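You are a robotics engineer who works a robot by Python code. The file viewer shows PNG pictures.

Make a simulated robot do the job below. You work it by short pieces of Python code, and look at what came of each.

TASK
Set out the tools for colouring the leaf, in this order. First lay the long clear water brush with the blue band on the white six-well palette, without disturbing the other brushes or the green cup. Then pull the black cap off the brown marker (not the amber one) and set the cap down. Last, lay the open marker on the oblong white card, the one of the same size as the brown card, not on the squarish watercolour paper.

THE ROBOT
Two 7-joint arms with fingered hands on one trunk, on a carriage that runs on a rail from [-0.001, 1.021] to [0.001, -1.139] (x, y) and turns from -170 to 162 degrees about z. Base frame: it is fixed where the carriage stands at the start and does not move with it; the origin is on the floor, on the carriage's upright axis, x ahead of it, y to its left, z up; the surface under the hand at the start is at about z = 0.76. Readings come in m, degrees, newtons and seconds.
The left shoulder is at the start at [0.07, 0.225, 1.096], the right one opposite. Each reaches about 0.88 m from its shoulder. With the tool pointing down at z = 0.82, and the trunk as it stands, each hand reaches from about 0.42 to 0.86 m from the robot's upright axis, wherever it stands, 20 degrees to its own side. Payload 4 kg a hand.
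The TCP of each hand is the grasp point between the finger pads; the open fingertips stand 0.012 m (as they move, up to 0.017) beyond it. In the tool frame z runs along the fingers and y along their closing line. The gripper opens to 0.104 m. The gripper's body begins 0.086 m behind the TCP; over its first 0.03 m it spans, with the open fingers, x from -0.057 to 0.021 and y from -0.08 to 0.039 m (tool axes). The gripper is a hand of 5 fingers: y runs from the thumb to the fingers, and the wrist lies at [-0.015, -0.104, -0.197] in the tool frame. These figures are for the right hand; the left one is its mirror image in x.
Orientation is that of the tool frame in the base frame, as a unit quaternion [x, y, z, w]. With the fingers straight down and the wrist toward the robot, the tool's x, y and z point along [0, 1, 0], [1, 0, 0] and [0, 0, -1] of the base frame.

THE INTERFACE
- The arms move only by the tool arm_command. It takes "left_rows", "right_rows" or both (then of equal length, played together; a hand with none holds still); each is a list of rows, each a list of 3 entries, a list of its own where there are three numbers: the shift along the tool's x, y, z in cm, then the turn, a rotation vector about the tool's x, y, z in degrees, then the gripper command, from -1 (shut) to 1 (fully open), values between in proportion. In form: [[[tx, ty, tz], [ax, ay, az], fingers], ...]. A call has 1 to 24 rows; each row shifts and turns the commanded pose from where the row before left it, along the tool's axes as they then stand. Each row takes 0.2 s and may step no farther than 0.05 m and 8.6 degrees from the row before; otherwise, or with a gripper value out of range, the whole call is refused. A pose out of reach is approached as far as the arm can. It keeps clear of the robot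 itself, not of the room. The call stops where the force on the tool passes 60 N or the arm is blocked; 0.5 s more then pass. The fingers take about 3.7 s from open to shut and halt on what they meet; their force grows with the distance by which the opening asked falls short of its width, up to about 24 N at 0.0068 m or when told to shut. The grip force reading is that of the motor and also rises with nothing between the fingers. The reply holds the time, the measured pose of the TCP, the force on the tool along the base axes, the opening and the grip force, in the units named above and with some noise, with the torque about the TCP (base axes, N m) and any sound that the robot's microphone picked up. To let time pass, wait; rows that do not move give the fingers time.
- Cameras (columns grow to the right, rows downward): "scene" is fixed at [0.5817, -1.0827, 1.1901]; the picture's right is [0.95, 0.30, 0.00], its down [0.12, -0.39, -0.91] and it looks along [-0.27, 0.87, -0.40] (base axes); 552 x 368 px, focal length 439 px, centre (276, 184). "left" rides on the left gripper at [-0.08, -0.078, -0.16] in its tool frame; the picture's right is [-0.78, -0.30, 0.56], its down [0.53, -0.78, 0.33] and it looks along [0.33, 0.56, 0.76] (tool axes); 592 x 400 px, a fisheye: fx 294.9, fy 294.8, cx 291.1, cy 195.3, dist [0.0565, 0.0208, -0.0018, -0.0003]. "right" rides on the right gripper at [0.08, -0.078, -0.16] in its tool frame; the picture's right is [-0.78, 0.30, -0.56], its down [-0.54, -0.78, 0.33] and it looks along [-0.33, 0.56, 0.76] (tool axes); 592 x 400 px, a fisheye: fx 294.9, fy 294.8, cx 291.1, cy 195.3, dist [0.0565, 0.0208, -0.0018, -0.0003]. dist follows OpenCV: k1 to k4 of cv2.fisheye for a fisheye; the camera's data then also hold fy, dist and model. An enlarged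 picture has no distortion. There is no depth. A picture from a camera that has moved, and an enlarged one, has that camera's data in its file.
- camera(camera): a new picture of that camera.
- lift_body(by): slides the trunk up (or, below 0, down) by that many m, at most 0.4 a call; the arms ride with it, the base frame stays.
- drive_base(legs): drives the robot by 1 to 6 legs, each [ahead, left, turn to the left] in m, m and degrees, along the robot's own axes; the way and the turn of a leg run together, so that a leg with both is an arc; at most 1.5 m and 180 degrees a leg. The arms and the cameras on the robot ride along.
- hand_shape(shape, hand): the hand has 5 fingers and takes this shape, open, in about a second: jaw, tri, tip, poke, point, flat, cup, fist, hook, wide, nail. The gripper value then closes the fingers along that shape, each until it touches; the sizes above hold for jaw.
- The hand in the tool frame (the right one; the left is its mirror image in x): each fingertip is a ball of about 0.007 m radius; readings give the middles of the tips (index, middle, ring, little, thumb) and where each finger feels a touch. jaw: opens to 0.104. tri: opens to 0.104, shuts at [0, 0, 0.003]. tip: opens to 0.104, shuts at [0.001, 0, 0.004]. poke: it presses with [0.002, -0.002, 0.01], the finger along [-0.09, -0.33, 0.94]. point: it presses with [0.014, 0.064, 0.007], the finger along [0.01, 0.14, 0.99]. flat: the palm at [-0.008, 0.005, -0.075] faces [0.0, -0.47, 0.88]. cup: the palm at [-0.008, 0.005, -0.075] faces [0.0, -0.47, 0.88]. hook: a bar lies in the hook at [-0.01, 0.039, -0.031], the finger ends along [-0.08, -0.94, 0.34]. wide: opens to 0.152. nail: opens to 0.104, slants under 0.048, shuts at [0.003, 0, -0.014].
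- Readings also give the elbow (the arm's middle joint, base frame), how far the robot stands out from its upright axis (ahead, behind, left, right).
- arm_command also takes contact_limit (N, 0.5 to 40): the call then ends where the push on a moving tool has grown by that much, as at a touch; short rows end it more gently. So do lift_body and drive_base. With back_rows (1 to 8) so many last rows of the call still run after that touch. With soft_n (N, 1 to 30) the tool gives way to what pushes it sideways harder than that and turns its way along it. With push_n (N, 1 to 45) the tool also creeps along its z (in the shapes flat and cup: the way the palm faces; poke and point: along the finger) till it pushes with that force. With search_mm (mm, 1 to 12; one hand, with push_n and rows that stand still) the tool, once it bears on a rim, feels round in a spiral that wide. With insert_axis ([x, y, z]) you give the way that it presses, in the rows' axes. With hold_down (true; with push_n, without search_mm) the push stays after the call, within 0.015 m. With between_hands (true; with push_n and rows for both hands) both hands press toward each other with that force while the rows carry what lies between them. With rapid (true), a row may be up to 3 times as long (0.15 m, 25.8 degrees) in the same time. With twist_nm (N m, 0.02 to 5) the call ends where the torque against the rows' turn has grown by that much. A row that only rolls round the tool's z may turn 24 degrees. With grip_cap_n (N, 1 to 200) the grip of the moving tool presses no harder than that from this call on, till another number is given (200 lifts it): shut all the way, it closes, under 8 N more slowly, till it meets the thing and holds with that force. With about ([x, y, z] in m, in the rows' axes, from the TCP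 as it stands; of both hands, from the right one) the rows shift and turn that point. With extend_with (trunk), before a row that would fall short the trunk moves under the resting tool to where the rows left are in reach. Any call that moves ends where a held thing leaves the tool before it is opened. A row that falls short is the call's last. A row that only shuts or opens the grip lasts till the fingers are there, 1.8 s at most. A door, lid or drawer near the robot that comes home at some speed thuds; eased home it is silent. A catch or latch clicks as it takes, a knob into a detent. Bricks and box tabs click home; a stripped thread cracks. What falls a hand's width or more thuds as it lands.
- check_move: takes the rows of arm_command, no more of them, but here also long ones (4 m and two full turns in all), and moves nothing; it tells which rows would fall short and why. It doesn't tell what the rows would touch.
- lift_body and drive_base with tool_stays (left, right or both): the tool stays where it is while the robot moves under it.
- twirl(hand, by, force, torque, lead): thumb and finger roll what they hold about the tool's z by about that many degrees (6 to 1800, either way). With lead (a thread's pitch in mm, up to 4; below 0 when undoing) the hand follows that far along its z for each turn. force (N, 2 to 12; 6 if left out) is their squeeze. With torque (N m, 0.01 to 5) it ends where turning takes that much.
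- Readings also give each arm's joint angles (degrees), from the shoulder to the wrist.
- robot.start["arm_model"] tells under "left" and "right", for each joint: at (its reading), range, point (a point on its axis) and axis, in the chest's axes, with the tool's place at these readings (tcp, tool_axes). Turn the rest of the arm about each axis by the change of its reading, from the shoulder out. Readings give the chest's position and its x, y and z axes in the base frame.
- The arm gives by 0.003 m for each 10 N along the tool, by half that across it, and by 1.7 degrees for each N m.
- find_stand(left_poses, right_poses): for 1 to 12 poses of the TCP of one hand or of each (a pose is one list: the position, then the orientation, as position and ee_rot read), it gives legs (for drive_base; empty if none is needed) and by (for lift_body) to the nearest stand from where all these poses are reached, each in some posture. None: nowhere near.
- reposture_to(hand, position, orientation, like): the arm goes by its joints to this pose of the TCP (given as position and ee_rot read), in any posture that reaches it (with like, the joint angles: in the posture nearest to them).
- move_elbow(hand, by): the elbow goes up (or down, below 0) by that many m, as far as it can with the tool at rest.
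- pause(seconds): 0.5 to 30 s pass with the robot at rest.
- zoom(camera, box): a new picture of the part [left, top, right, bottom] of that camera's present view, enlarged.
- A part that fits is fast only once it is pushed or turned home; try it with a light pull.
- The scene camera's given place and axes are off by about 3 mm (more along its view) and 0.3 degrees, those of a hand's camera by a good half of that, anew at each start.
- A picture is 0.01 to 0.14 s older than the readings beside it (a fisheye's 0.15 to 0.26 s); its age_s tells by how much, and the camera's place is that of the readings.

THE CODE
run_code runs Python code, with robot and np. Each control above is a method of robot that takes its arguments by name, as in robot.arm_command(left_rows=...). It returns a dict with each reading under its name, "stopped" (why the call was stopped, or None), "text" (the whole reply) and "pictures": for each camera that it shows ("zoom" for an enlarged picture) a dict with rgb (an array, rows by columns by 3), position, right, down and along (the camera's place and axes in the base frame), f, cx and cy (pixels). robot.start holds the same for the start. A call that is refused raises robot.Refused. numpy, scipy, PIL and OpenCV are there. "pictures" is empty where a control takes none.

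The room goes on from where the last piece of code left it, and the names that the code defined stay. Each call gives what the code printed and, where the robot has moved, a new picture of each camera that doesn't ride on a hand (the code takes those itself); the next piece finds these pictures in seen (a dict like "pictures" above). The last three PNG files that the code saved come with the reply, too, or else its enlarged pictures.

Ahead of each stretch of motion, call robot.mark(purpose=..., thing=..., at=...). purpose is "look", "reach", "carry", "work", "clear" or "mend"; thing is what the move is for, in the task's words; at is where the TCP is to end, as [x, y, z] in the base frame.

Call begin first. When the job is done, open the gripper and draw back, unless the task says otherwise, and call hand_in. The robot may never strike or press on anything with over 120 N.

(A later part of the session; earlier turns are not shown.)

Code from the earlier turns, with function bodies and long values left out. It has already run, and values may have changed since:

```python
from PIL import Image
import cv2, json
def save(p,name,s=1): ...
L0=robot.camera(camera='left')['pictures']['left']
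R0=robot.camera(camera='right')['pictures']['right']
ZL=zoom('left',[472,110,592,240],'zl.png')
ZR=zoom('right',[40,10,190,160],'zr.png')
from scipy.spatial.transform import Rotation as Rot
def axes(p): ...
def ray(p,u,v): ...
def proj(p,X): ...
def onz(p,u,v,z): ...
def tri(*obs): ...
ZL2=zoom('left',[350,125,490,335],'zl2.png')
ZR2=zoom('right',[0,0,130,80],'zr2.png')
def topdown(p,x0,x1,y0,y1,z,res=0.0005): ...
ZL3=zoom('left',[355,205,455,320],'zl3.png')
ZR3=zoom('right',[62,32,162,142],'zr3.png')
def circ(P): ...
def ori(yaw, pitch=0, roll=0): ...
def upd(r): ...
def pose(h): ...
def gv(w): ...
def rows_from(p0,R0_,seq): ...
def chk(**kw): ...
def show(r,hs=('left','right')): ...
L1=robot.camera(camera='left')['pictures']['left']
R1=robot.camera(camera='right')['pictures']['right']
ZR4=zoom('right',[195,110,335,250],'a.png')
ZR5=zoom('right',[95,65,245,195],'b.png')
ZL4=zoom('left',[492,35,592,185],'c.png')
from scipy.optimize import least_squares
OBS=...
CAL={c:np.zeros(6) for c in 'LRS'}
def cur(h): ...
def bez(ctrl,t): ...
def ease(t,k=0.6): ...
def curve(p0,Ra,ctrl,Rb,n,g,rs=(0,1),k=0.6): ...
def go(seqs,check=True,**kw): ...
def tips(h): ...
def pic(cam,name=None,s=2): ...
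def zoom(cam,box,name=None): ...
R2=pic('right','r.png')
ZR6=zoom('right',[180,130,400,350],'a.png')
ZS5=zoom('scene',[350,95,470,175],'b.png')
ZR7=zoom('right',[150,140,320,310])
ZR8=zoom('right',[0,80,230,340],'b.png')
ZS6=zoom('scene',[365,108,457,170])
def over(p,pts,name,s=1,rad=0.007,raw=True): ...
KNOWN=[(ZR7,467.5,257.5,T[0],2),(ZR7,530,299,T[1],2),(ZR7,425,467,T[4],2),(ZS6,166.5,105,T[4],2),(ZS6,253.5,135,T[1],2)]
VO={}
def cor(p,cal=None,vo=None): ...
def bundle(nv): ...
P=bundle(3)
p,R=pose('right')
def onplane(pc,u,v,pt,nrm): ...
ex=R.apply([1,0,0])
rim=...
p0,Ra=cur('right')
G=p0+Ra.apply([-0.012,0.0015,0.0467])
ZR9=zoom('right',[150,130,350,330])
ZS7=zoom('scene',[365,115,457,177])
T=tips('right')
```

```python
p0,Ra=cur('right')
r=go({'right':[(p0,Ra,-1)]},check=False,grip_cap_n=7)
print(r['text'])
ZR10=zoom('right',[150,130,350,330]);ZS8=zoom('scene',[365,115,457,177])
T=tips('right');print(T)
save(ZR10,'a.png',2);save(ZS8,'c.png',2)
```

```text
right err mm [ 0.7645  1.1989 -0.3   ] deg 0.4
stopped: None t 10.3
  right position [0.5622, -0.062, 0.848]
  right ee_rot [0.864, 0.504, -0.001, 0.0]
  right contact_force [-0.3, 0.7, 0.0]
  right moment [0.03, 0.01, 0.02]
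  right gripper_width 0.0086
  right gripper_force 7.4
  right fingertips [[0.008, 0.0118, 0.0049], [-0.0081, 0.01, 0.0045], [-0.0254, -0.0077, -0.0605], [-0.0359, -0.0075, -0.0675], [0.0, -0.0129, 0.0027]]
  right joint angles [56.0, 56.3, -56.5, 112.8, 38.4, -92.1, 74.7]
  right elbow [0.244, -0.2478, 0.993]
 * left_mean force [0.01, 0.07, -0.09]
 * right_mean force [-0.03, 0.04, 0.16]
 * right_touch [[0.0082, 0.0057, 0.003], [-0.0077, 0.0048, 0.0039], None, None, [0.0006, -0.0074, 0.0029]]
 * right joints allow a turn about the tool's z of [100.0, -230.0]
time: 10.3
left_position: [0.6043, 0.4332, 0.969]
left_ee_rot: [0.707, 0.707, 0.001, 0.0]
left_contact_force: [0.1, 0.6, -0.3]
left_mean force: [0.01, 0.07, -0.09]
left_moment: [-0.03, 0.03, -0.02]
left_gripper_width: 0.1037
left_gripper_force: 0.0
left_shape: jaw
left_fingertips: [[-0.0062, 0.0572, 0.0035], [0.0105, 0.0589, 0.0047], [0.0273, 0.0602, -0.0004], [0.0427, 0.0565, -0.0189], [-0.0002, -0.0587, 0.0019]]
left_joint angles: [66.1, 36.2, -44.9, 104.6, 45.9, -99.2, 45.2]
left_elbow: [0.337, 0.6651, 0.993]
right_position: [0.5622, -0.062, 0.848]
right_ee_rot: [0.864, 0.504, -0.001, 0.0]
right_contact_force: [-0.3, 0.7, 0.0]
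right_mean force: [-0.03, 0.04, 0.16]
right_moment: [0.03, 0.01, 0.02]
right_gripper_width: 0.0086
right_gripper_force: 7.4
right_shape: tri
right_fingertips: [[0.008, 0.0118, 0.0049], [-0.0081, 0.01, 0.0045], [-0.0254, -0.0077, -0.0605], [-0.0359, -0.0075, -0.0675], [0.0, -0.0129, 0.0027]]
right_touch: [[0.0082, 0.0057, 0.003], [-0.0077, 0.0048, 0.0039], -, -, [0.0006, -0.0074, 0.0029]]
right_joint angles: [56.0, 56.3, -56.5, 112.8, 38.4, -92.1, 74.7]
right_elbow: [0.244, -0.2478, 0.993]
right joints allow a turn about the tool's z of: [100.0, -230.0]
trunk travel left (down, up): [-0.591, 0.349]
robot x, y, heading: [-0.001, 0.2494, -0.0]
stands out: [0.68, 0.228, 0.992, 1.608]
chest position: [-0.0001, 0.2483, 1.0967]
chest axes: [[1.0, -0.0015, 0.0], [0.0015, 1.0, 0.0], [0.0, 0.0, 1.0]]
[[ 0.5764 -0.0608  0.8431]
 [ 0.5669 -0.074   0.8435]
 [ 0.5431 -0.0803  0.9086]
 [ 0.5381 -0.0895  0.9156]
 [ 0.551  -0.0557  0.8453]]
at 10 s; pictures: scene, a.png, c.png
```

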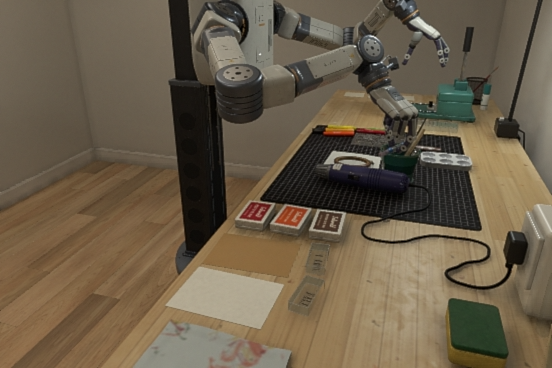

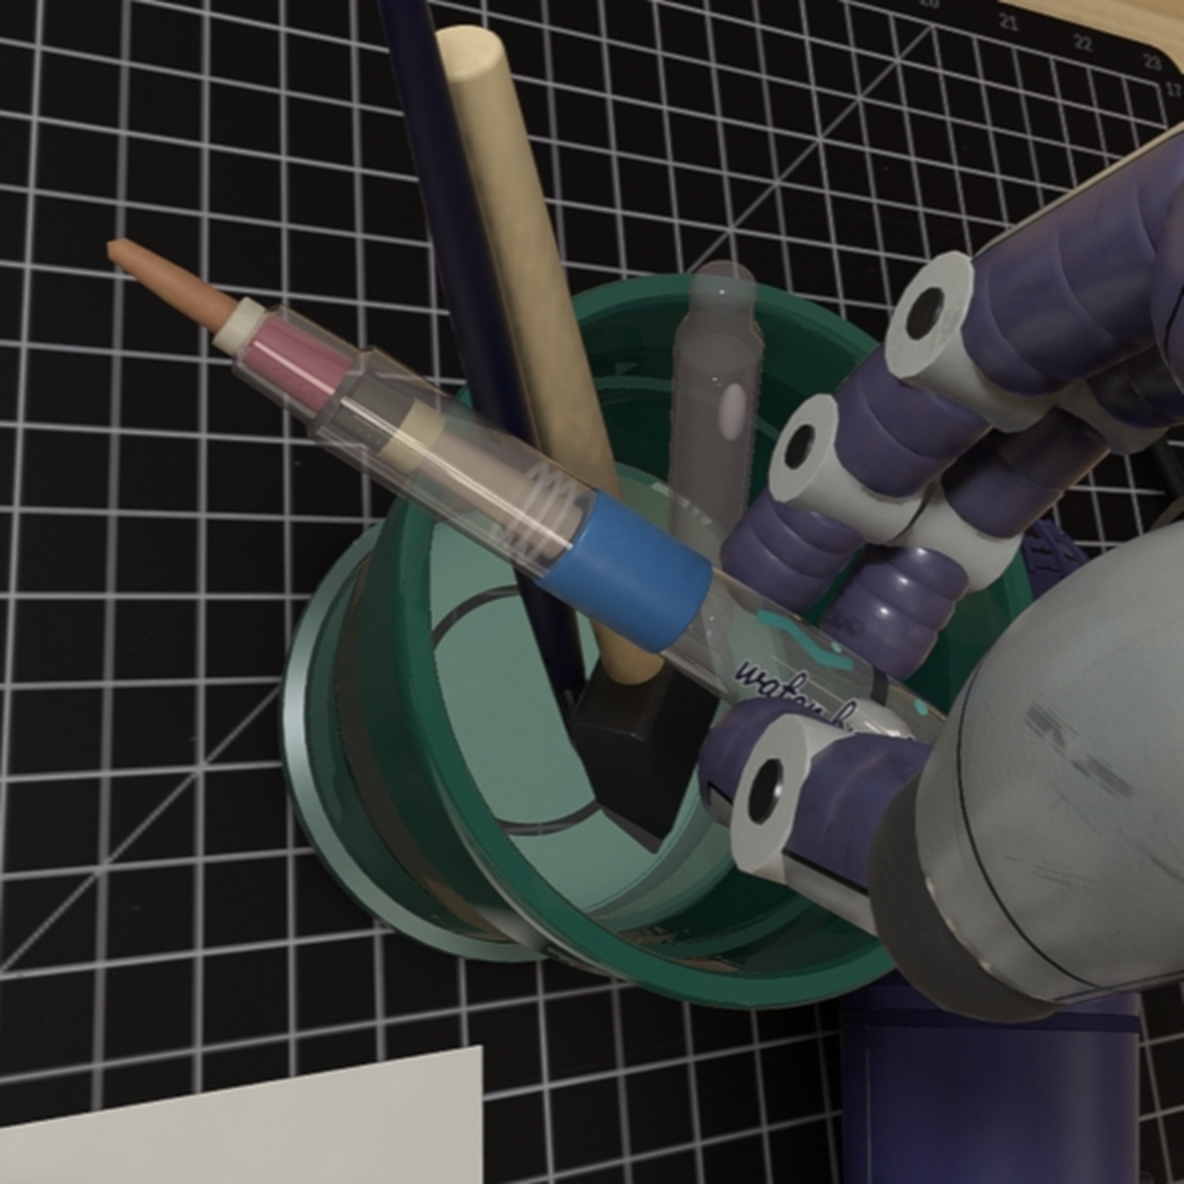

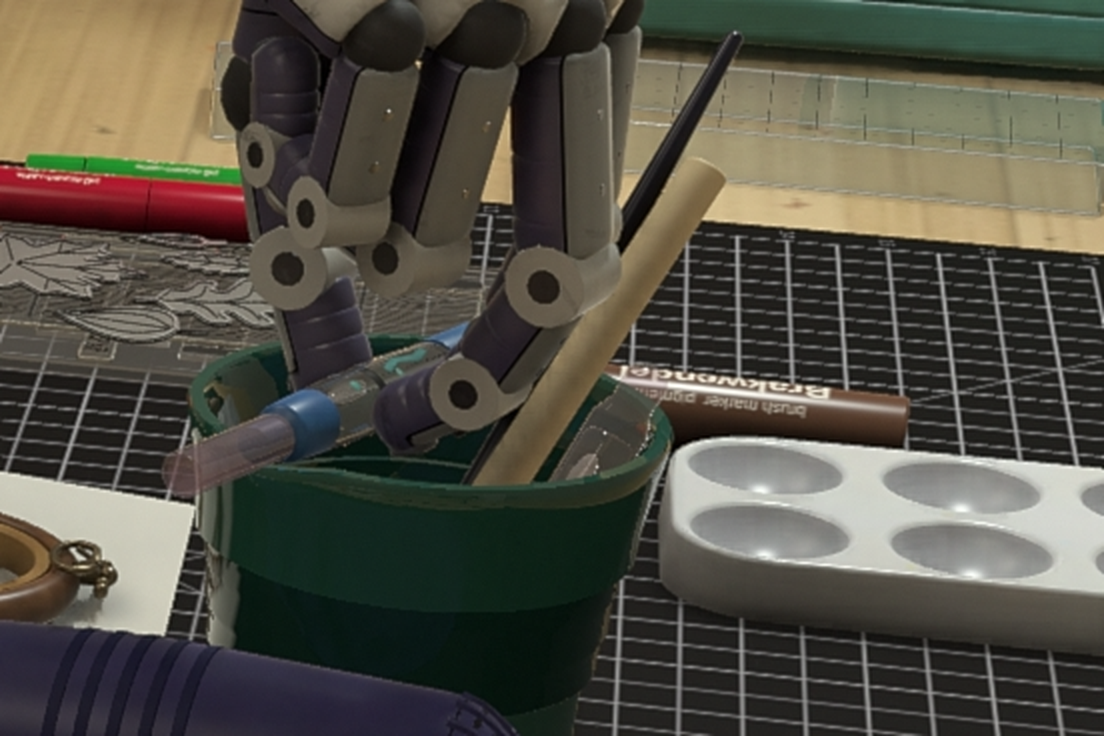

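```python
p0,Ra=cur('right')
PL=np.array([0.681,0.0888,0.803]);Rb=ori(-87.7,4)
seq=curve(p0,Ra,[[0.556,-0.060,0.90],[0.52,-0.02,0.97],[0.58,0.10,0.96],[0.681,0.092,0.88],PL],Rb,22,-1,rs=(0.3,0.85),k=0.8)
def segd(P_,a,b):
    t=np.clip((P_-a)@(b-a)/((b-a)@(b-a)),0,1);return np.linalg.norm(P_-(a+t[:,None]*(b-a)),axis=1).min()
body=np.array([[x,0,0.003] for x in np.linspace(-0.065,0.093,20)])
hand=np.array([[x,y,z] for x in (-0.012,0.012) for y,z in ((0.025,-0.005),(0.038,-0.03),(0.03,-0.07))]+[[-0.045,0.02,-0.04],[-0.05,0.02,-0.08]])
for q,Q,g in seq:
    print(q,[round(segd(q+Q.apply(B),P[n],np.array([0.565,-0.055,0.785])),3) for B in (body,hand) for n in('navy','wood')])
print(robot.check_move(right_rows=rows_from(p0,Ra,seq+[(PL-[0,0,0.016],Rb,-1)]))['text'])
```

```text
[ 0.561  -0.0629  0.8517] [np.float64(0.008), np.float64(0.014), np.float64(0.043), np.float64(0.041)]
[ 0.5602 -0.0622  0.8574] [np.float64(0.01), np.float64(0.016), np.float64(0.045), np.float64(0.043)]
[ 0.5588 -0.0606  0.8652] [np.float64(0.013), np.float64(0.02), np.float64(0.048), np.float64(0.046)]
[ 0.5568 -0.0576  0.875 ] [np.float64(0.017), np.float64(0.025), np.float64(0.051), np.float64(0.05)]
[ 0.5546 -0.0526  0.8864] [np.float64(0.023), np.float64(0.032), np.float64(0.054), np.float64(0.053)]
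[ 0.5527 -0.045   0.8986] [np.float64(0.03), np.float64(0.041), np.float64(0.056), np.float64(0.056)]
[ 0.5519 -0.0343  0.9106] [np.float64(0.036), np.float64(0.05), np.float64(0.057), np.float64(0.058)]
[ 0.5531 -0.0208  0.9211] [np.float64(0.04), np.float64(0.058), np.float64(0.055), np.float64(0.06)]
[ 0.5572 -0.0047  0.929 ] [np.float64(0.045), np.float64(0.066), np.float64(0.051), np.float64(0.062)]
[0.5648 0.0129 0.9331] [np.float64(0.049), np.float64(0.071), np.float64(0.045), np.float64(0.064)]
[0.5759 0.0308 0.9329] [np.float64(0.051), np.float64(0.074), np.float64(0.04), np.float64(0.065)]
[0.59   0.0476 0.9279] [np.float64(0.052), np.float64(0.074), np.float64(0.038), np.float64(0.063)]
[0.6061 0.062  0.9186] [np.float64(0.053), np.float64(0.074), np.float64(0.034), np.float64(0.061)]
[0.6229 0.0734 0.9057] [np.float64(0.056), np.float64(0.075), np.float64(0.037), np.float64(0.062)]
[0.639  0.0814 0.8902] [np.float64(0.064), np.float64(0.078), np.float64(0.042), np.float64(0.066)]
[0.6531 0.0864 0.8735] [np.float64(0.074), np.float64(0.084), np.float64(0.049), np.float64(0.069)]
[0.6643 0.0889 0.8567] [np.float64(0.086), np.float64(0.092), np.float64(0.055), np.float64(0.072)]
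[0.6723 0.0897 0.8411] [np.float64(0.097), np.float64(0.102), np.float64(0.063), np.float64(0.076)]
[0.6773 0.0897 0.8274] [np.float64(0.106), np.float64(0.11), np.float64(0.064), np.float64(0.081)]
[0.6799 0.0894 0.8162] [np.float64(0.111), np.float64(0.115), np.float64(0.064), np.float64(0.083)]
[0.6808 0.089  0.8081] [np.float64(0.115), np.float64(0.118), np.float64(0.065), np.float64(0.082)]
[0.681  0.0888 0.803 ] [np.float64(0.118), np.float64(0.12), np.float64(0.066), np.float64(0.081)]
every row is in reach
right fingertips at the last pose, as now bent (base frame): [[0.689, 0.079, 0.783], [0.673, 0.08, 0.783], [0.655, 0.102, 0.847], [0.644, 0.102, 0.853], [0.68, 0.103, 0.783]]
at 10 s; pictures: scene
```

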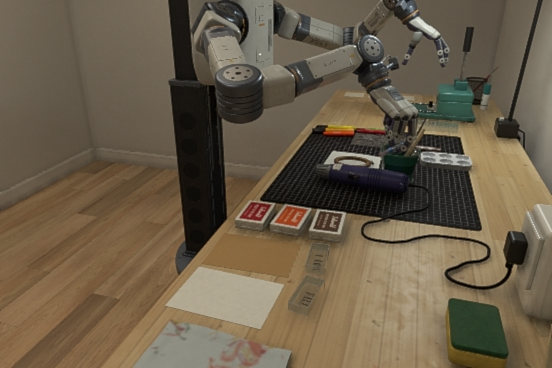

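```python
robot.mark(purpose='carry',thing='long clear water brush with the blue band',at=[0.681,0.089,0.788])
seq=curve(p0,Ra,[[0.556,-0.060,0.90],[0.52,-0.02,0.975],[0.58,0.115,0.97],[0.681,0.096,0.88],PL],Rb,22,-1,rs=(0.3,0.85),k=0.8)
r=go({'right':seq})
ZR11=zoom('right',[140,130,380,370]);ZS9=zoom('scene',[395,120,487,182])
T=tips('right');print(T)
save(ZR11,'a.png',2);save(ZS9,'c.png',2)
ZL5=zoom('left',[492,25,592,145],'b.png')
```

```text
right err mm [-0.5  1.8 -1. ] deg 0.35
stopped: None t 15.1
  right position [0.6805, 0.0906, 0.802]
  right ee_rot [0.999, 0.017, 0.001, 0.035]
  right contact_force [-0.5, -0.6, -0.4]
  right moment [0.0, 0.0, 0.04]
  right gripper_width 0.0077
  right gripper_force 7.1
  right fingertips [[0.009, 0.0108, 0.0044], [-0.009, 0.0103, 0.0045], [-0.0243, -0.0049, -0.0651], [-0.0371, -0.0056, -0.0707], [0.0, -0.0129, 0.0027]]
  right joint angles [83.4, 3.9, -98.9, 43.8, 59.9, -104.4, 127.1]
  right elbow [0.4073, 0.0188, 1.052]
 * right_touch [[0.0087, 0.005, 0.0037], [-0.0086, 0.0049, 0.0042], None, None, [0.0003, -0.0072, 0.0027]]
 * right joints allow a turn about the tool's z of [20.0, -190.0]
[[0.6899 0.0798 0.7984]
 [0.6719 0.0797 0.7982]
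 [0.6558 0.0992 0.8666]
 [0.643  0.0999 0.8721]
 [0.6801 0.1033 0.7984]]
at 15 s; pictures: scene, a.png, c.png, b.png
```

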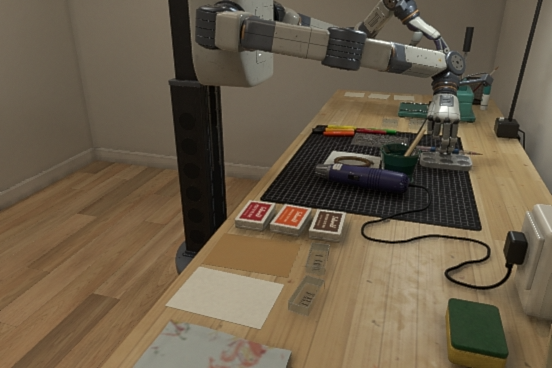

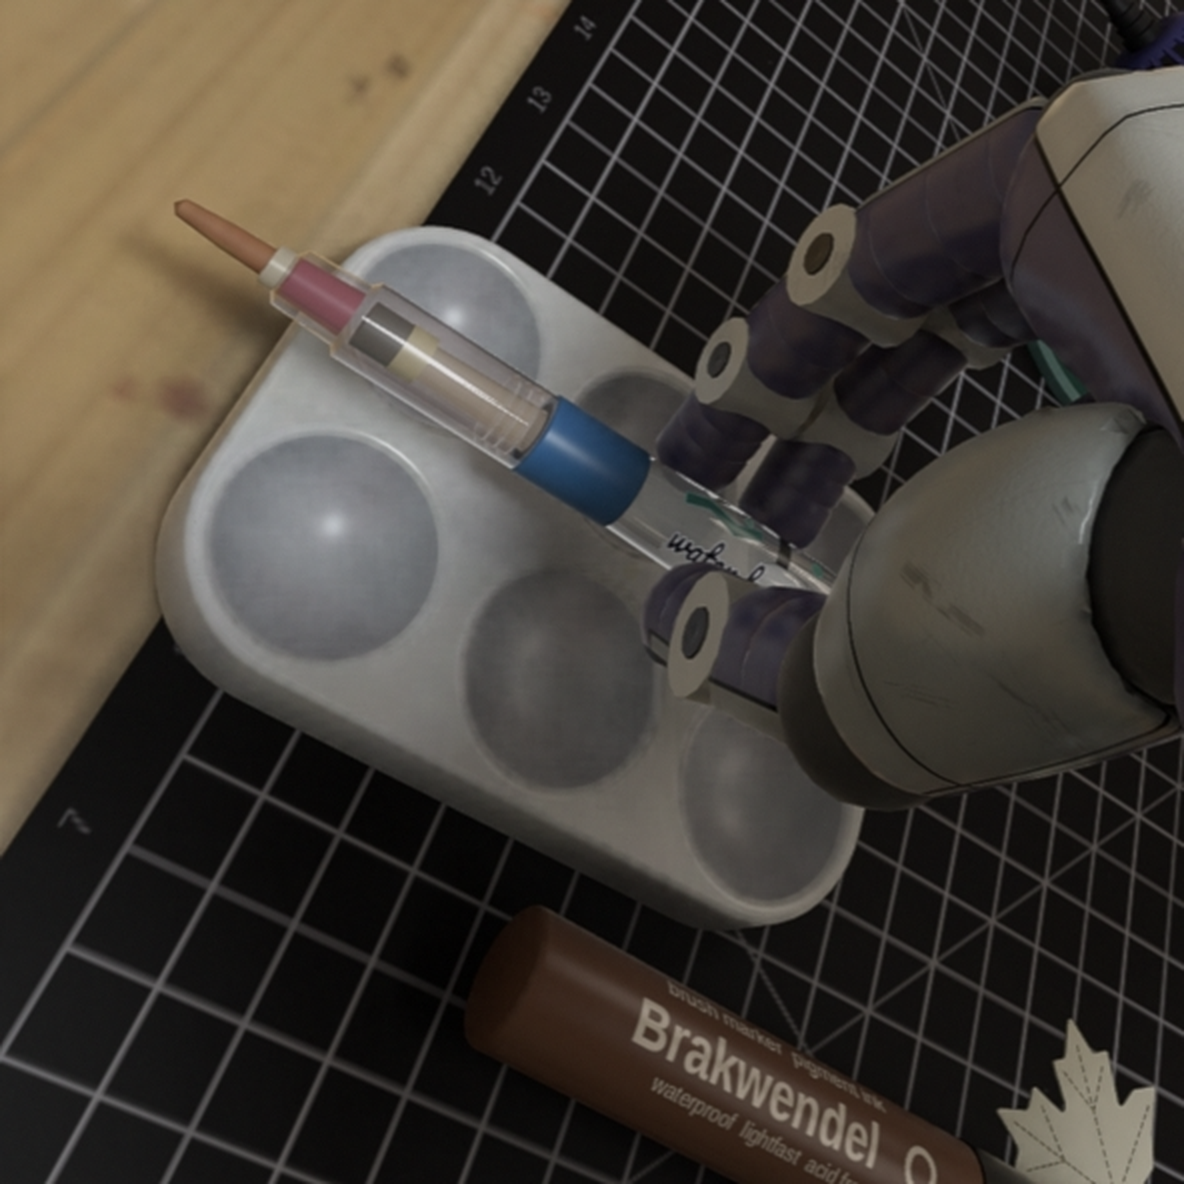

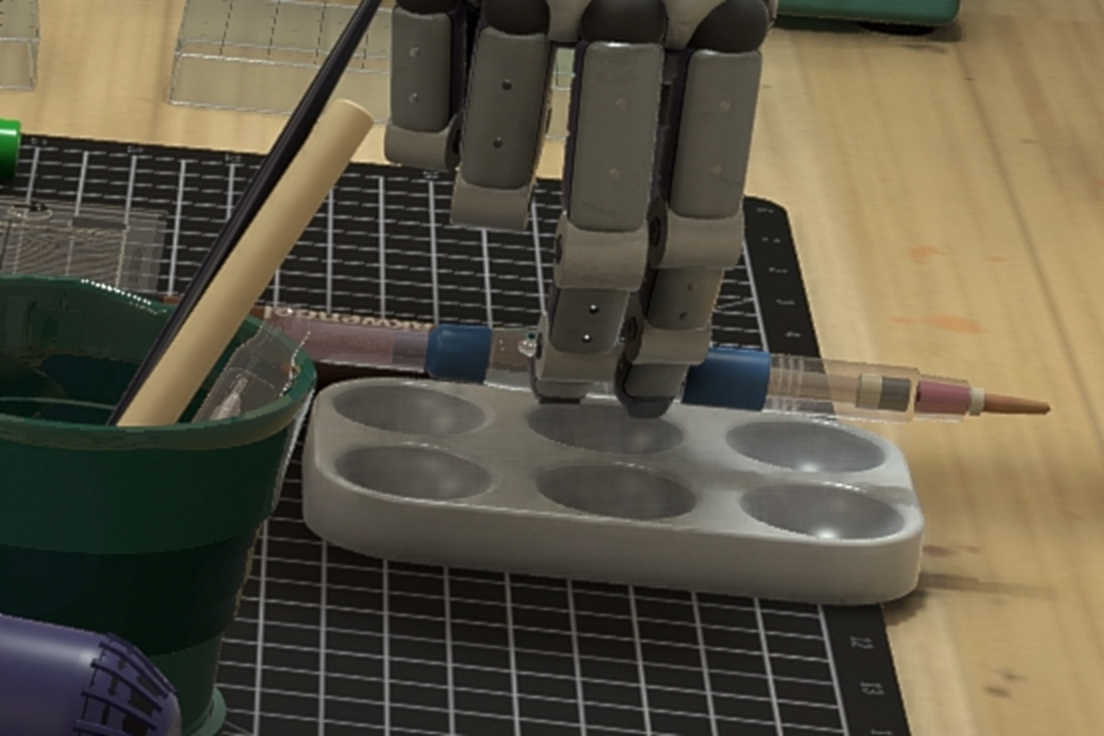

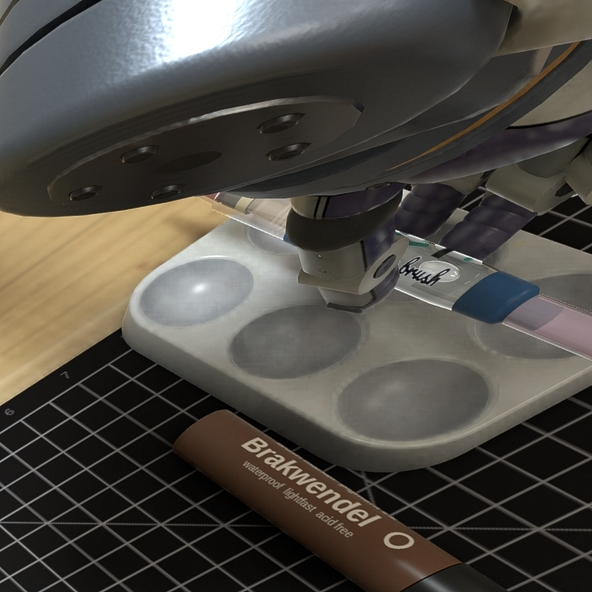

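```python
a,b=cor(ZR11),cor(ZS9)
print('tip',tri((a,89,104),(b,524,204)))
print('blue1',tri((a,292,231),(b,362,189)))
print('blue2',tri((cor(ZL5),496,296),(b,229,177)))
print('w0',tri((a,162,274),(b,403,223)),'w2',tri((a,279,339),(b,303,214)))
```

```text
tip (array([0.7725, 0.0881, 0.7999]), [0.001, 0.001])
blue1 (array([0.7064, 0.0869, 0.8001]), [0.0009, 0.0009])
blue2 (array([0.6509, 0.0885, 0.8   ]), [0.0008, 0.0008])
w0 (array([0.729 , 0.1098, 0.7783]), [0.0017, 0.0017]) w2 (array([0.6869, 0.109 , 0.7779]), [0.002, 0.002])
at 15 s; pictures: none, as the robot has not moved
```

```python
p0,Ra=cur('right')
dz=np.cumsum([.002,.003,.003,.002,.0015,.001,.001,.0008,.0008,.0007,.0006,.0006])
r=go({'right':[(p0-[0,0,d],Ra,-1) for d in dz]},contact_limit=1.5)
ZR12=zoom('right',[140,130,380,370]);ZS10=zoom('scene',[395,120,487,182])
save(ZR12,'a.png',2);save(ZS10,'c.png',2)
ZL6=zoom('left',[492,25,592,145],'b.png')
```

```text
right err mm [-0.3  1.7  2.3] deg 0.24
stopped: stopped in row 11 (right hand): the force on the tool changed by as much as was asked; the commanded pose now lies on the row's line, as far along as the tool got t 17.9
  right position [0.6807, 0.0905, 0.7883]
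  right ee_rot [0.999, 0.018, 0.001, 0.035]
  right contact_force [-0.1, 0.0, -0.3]
  right moment [0.01, 0.0, -0.03]
  right gripper_width 0.0078
  right gripper_force 7.2
  right fingertips [[0.009, 0.0108, 0.0044], [-0.009, 0.0103, 0.0045], [-0.0243, -0.0049, -0.0651], [-0.0371, -0.0056, -0.0707], [0.0, -0.0129, 0.0027]]
  right joint angles [82.0, 3.3, -99.0, 42.4, 59.1, -103.2, 127.1]
  right elbow [0.4062, 0.0244, 1.0459]
 * right_touch [[0.0092, 0.0044, 0.0036], [-0.0084, 0.0051, 0.0038], None, None, [0.0008, -0.0083, 0.0038]]
 * right joints allow a turn about the tool's z of [10.0, -190.0]
 * stopped in row 11 (right hand) the force on the tool changed by as much as was asked; the commanded pose now lies on the row's line, as far along as the tool got
at 18 s; pictures: scene, a.png, c.png, b.png
```

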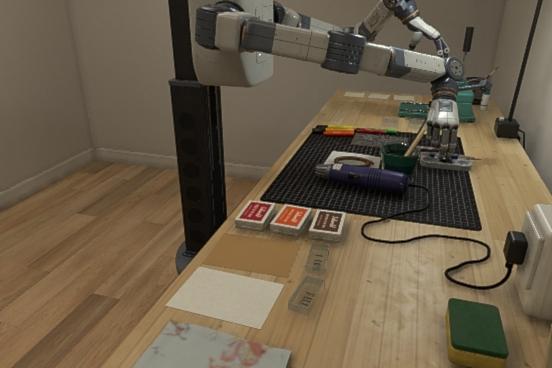

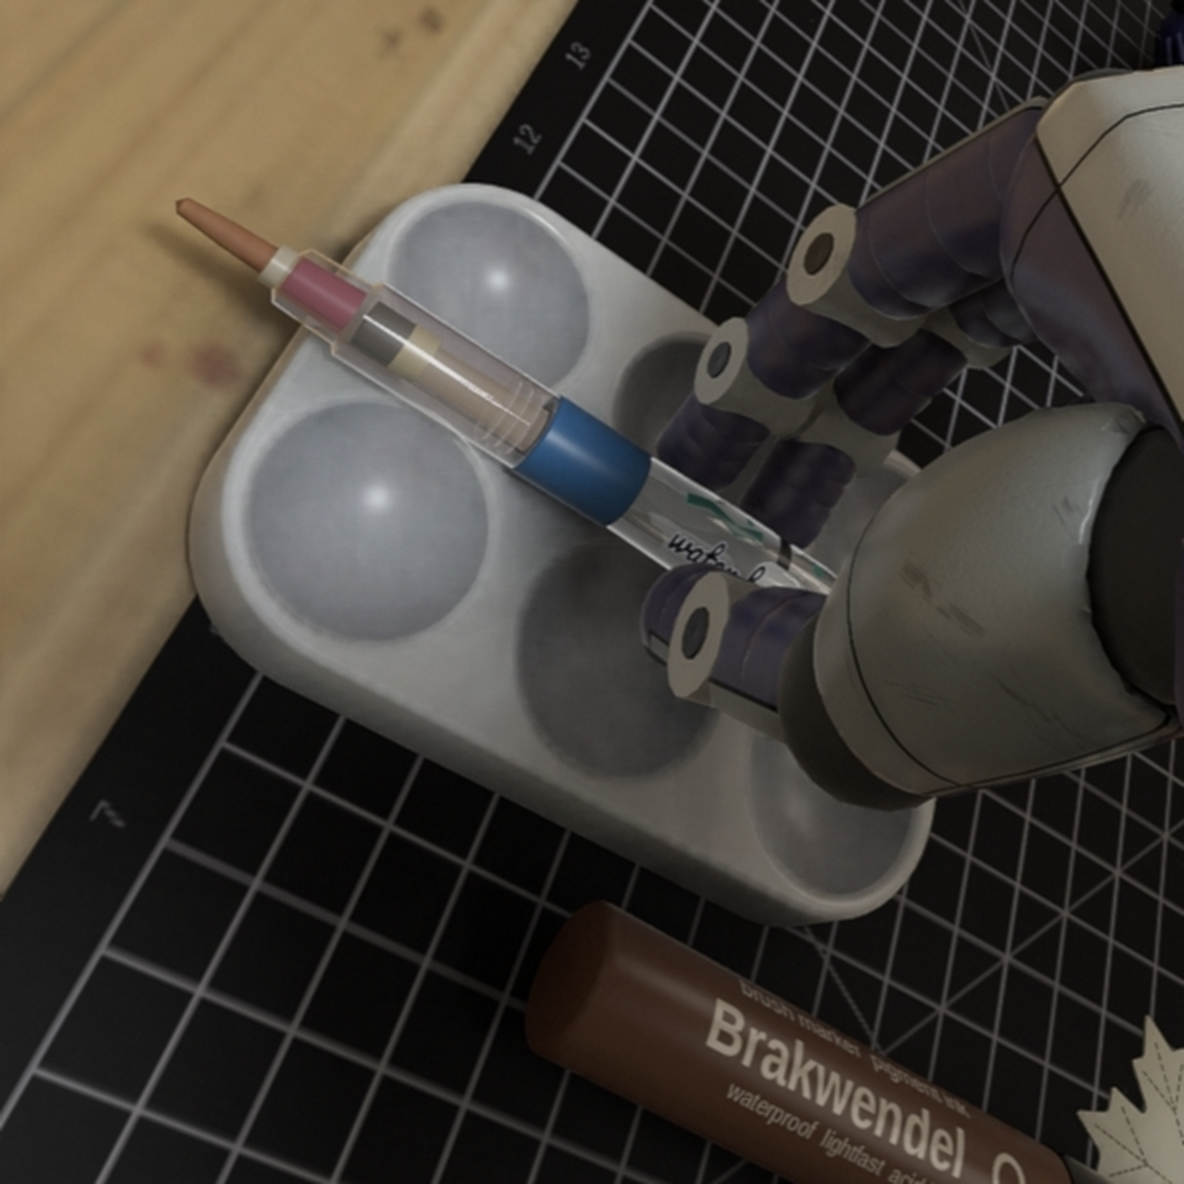

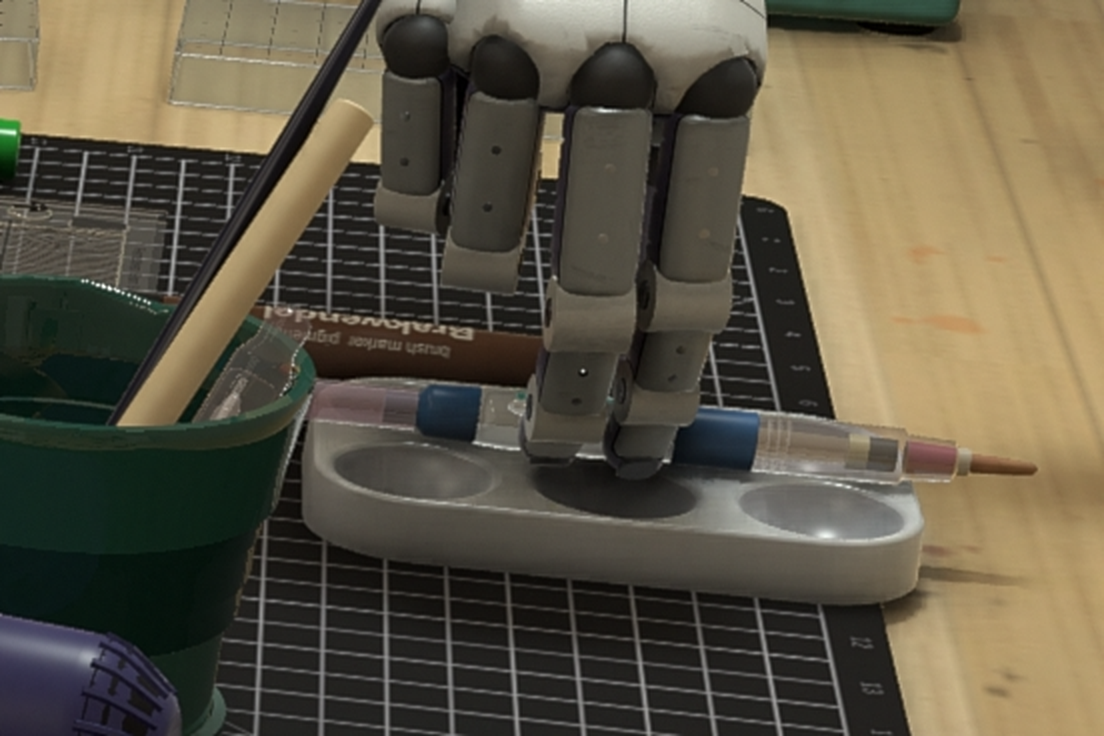

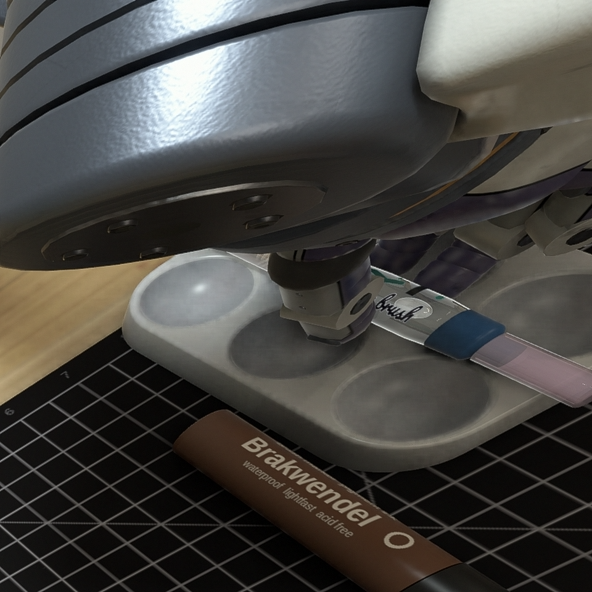

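```python
p0,Ra=cur('right')
robot.mark(purpose='clear',thing='long clear water brush with the blue band',at=[0.675,0.095,0.83])
r=go({'right':[(p0,Ra,gv(w)) for w in (0.015,0.015,0.019,0.023)]},check=False)
ZR12=zoom('right',[140,130,380,370]);ZS10=zoom('scene',[395,120,487,182])
save(ZR12,'a.png',2);save(ZS10,'c.png',2)
R3=pic('right','r.png')
```

```text
right err mm [ 0.2 -0.2 -0.1] deg 0.0
stopped: None t 19.7
  right position [0.6809, 0.0903, 0.7882]
  right ee_rot [0.999, 0.018, 0.001, 0.035]
  right contact_force [-0.4, 0.0, -0.1]
  right moment [-0.04, 0.0, 0.01]
  right gripper_width 0.0212
  right gripper_force 0.0
  right fingertips [[0.0087, 0.018, 0.0039], [-0.0093, 0.0183, 0.0046], [-0.0249, -0.0072, -0.0558], [-0.036, -0.0081, -0.0622], [-0.0006, -0.0194, 0.0039]]
  right joint angles [82.0, 3.3, -99.0, 42.3, 59.1, -103.2, 127.1]
  right elbow [0.4062, 0.0244, 1.0459]
 * left_mean force [0.04, -0.06, -0.1]
 * right_mean force [0.12, -0.13, 0.17]
 * right joints allow a turn about the tool's z of [10.0, -190.0]
at 20 s; pictures: scene, a.png, c.png, r.png
```

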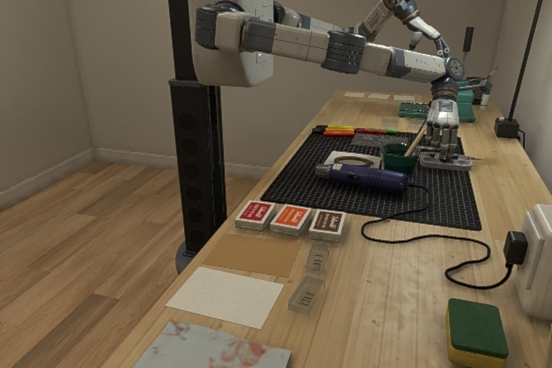

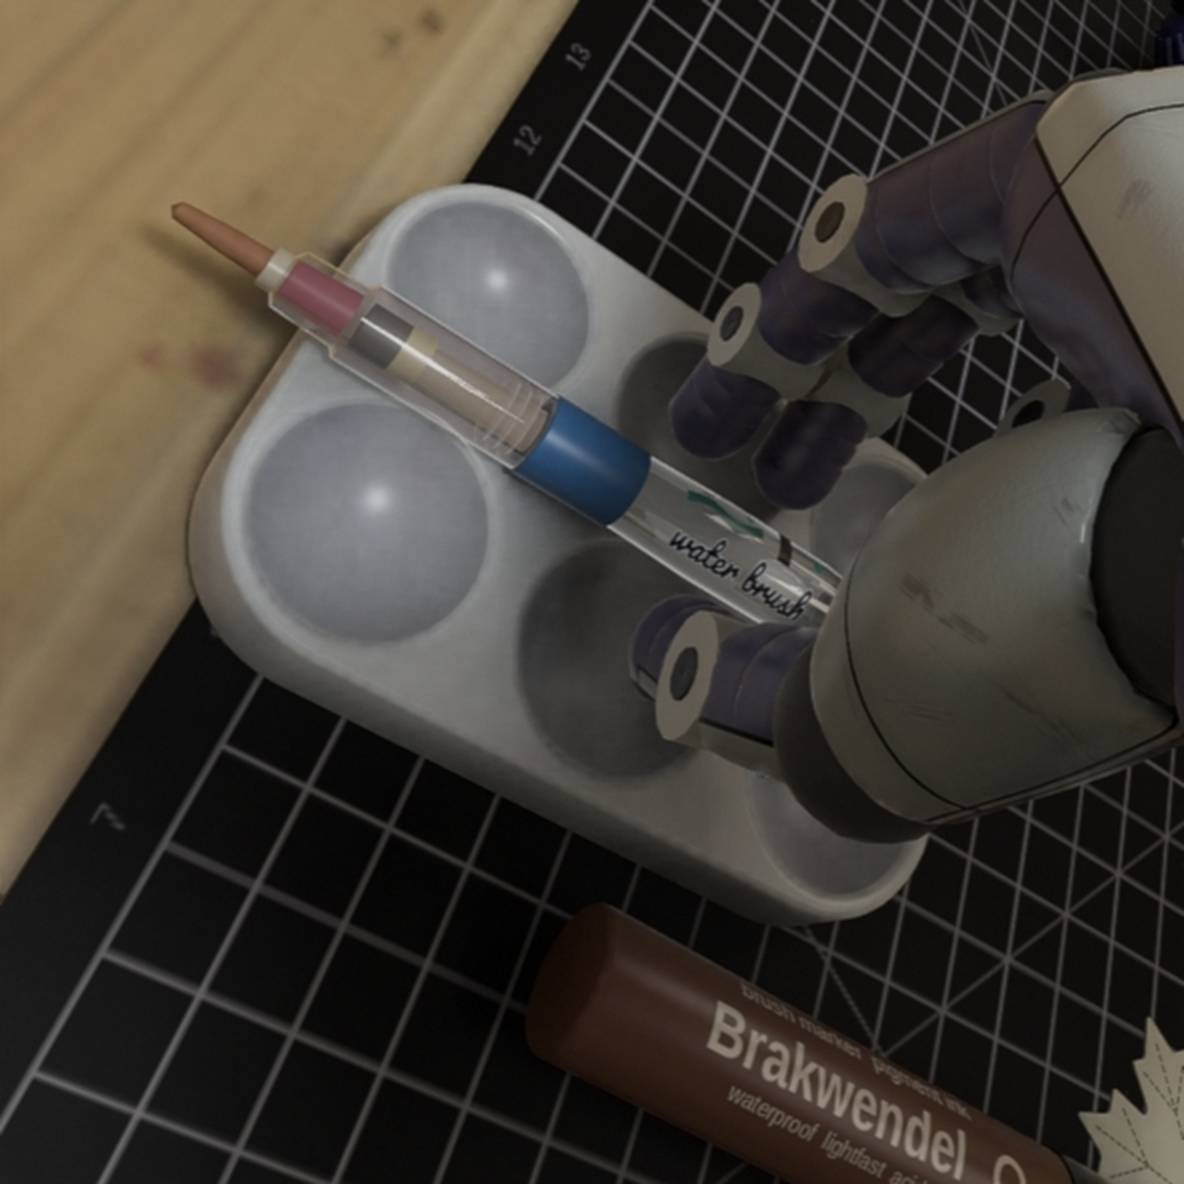

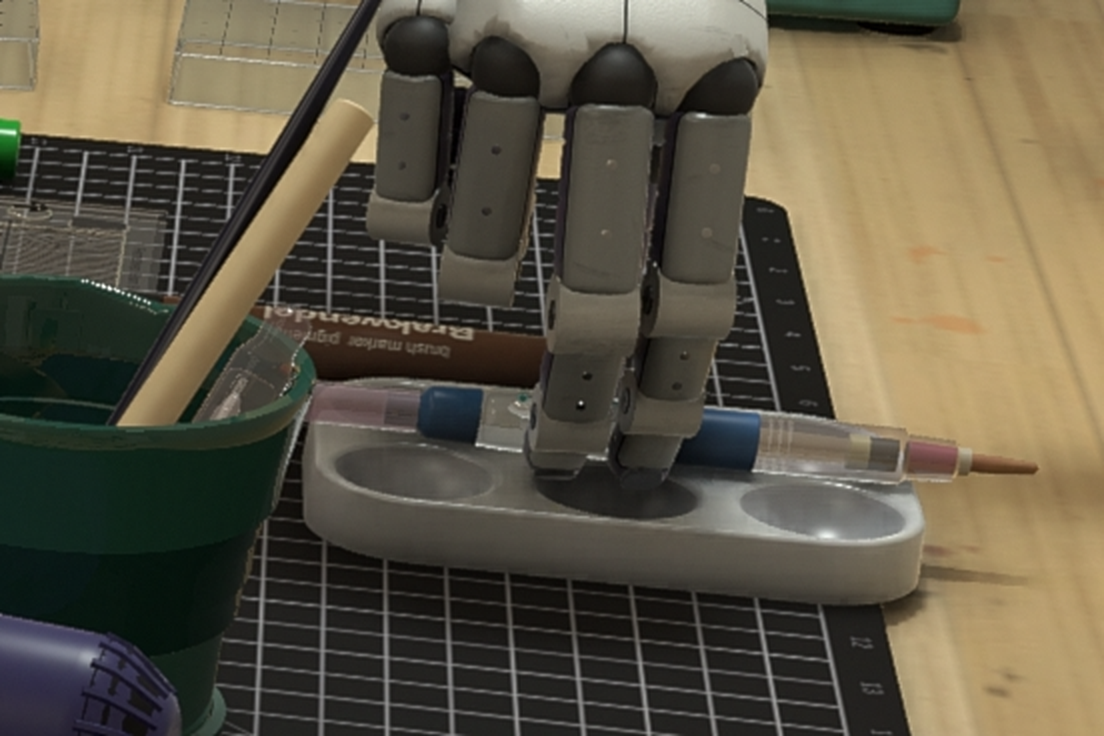

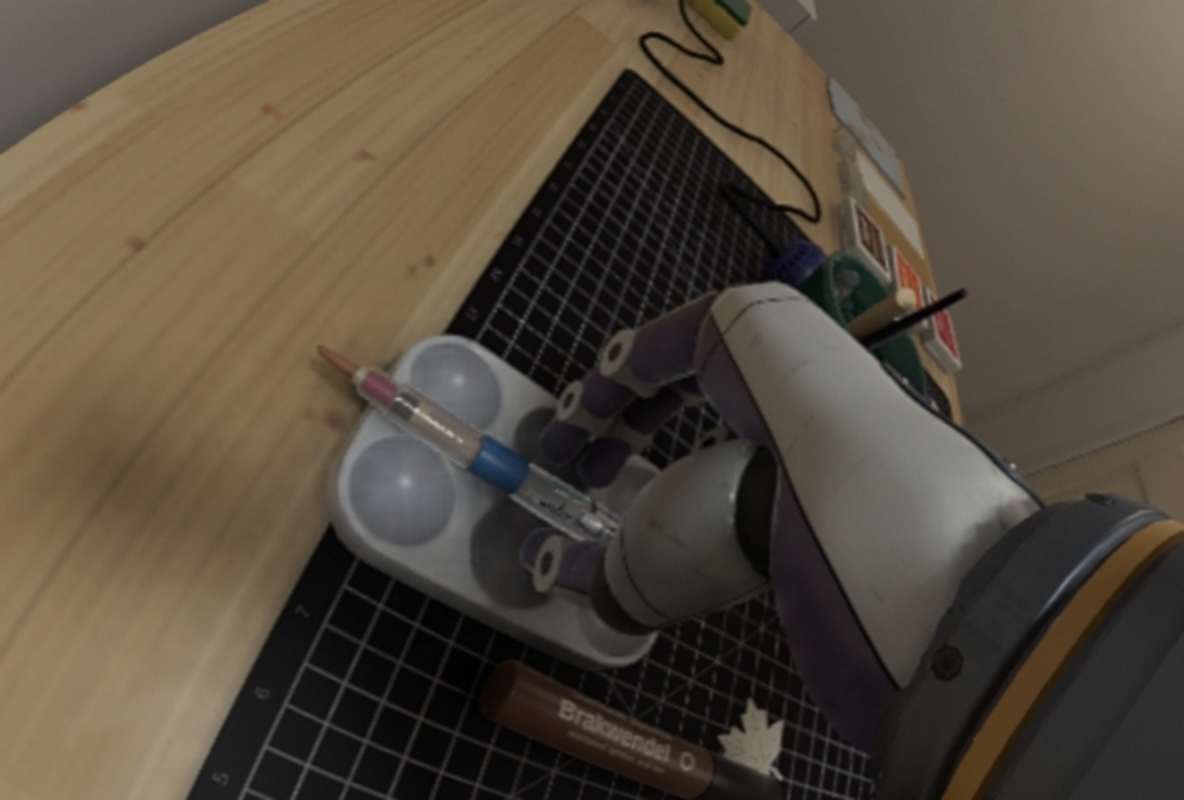

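```python
def cylfit(edges,x0):
    # edges: (pic,u,v) silhouette points; axis through (0.6,y,z) with slope s in y per x; radius r
    def f(v):
        a=np.array([0.6,v[0],v[1]]);dd=np.array([1,v[2],0.]);dd/=np.linalg.norm(dd);out=[]
        for p,u,w in edges:
            o,d=ray(cor(p),u,w);n=np.cross(d,dd);n/=np.linalg.norm(n);out.append(abs(np.dot(a-o,n))-v[3])
        return out
    s=least_squares(f,x0,x_scale=0.001);return s.x,np.array(f(s.x))
E=[(ZL3,111,64),(ZL3,176,40),(ZL3,258,357),(ZL3,334,328),(ZR5,176,271),(ZR5,214,307),(ZR5,298,163),(ZR5,331,196),(ZL4,403,525),(ZL4,481,484),(ZL4,188,372),(ZL4,246,329)]
print(cylfit(E,[0.153,0.774,-0.03,0.0095]))
print('joint top',tri((cor(ZL3),294,340),(cor(ZR5),198,281)),'cap end centre',onz(cor(ZR5),120,358,0.774),'rear end',onz(cor(ZR12),286,488,0.774))
p0,Ra=cur('right')
PM=np.array([0.570,0.1535,0.80]);Rm=ori(-92,0)
seq=curve(p0,Ra,[p0+[0,0,0.06],[0.66,0.10,0.85],[0.575,0.1535,0.85],PM],Rm,14,lambda t: gv(0.023 if t<0.2 else 0.033),rs=(0.2,0.9),k=0.7)
for q in seq: print(q[0])
print(robot.check_move(right_rows=rows_from(p0,Ra,seq+[(PM-[0,0,0.023],Rm,-1)]))['text'])
```

```text
(array([ 0.1527,  0.7747, -0.0334,  0.0095]), array([-0.0001, -0.    ,  0.0003,  0.    , -0.0003, -0.0001, -0.0001, -0.0002, -0.0001, -0.    ,  0.0004,  0.0003]))
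joint top (array([0.586 , 0.1512, 0.7871]), [0.0003, 0.0003]) cap end centre [0.5453 0.1545 0.774 ] rear end [0.675  0.1482 0.774 ]
[0.6806 0.0906 0.7952]
[0.6799 0.0909 0.8049]
[0.6778 0.092  0.8157]
[0.6735 0.0943 0.826 ]
[0.6658 0.0986 0.8345]
[0.6544 0.1051 0.8402]
[0.6396 0.1137 0.8426]
[0.6228 0.1236 0.8417]
[0.6061 0.1335 0.8377]
[0.5915 0.142  0.8311]
[0.5808 0.1482 0.8227]
[0.5742 0.1517 0.8138]
[0.571  0.1532 0.8058]
[0.57   0.1535 0.8   ]
every row is in reach
right fingertips at the last pose, as now bent (base frame): [[0.578, 0.134, 0.773], [0.56, 0.135, 0.773], [0.545, 0.161, 0.833], [0.534, 0.162, 0.839], [0.57, 0.172, 0.774]]
at 20 s; pictures: scene
```

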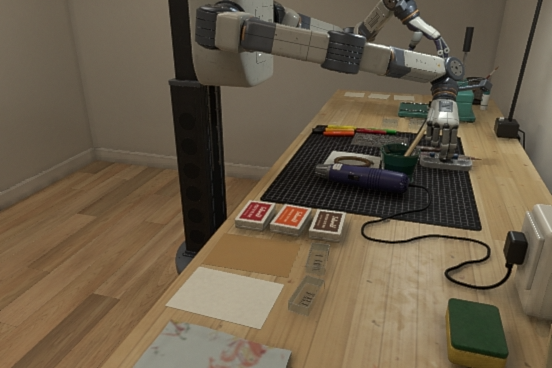

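```python
PM=np.array([0.566,0.1538,0.803])
robot.mark(purpose='reach',thing='black cap of the brown marker',at=[0.566,0.154,0.779])
seq=curve(p0,Ra,[p0+[0,0,0.055],[0.66,0.105,0.845],[0.571,0.1538,0.845],PM],Rm,13,lambda t: gv(0.023 if t<0.2 else 0.034),rs=(0.2,0.9),k=0.7)
r=go({'right':seq})
ZR13=zoom('right',[140,130,380,370]);ZS11=zoom('scene',[380,115,490,188])
save(ZR13,'a.png',2);save(ZS11,'c.png',2)
T=tips('right');print(T)
L2=pic('left','l.png')
```

```text
right err mm [-1.3 -0.9 -0.4] deg 0.43
stopped: None t 22.8
  right position [0.5647, 0.1529, 0.8026]
  right ee_rot [1.0, -0.014, 0.001, 0.001]
  right contact_force [0.2, 0.0, -0.7]
  right moment [0.0, 0.0, 0.02]
  right gripper_width 0.033
  right gripper_force 0.1
  right fingertips [[0.0088, 0.0239, 0.0035], [-0.0091, 0.0241, 0.004], [-0.0249, -0.0072, -0.0558], [-0.036, -0.0081, -0.0622], [-0.0004, -0.0249, 0.0032]]
  right joint angles [90.0, 9.5, -107.1, 75.9, 80.0, -107.8, 157.1]
  right elbow [0.4119, -0.0117, 1.0894]
 * right joints allow a turn about the tool's z of [20.0, -130.0]
[[0.5728 0.1288 0.7992]
 [0.5549 0.1291 0.7986]
 [0.5399 0.1609 0.8583]
 [0.5288 0.1621 0.8647]
 [0.565  0.1778 0.7994]]
at 23 s; pictures: scene, a.png, c.png, l.png
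```

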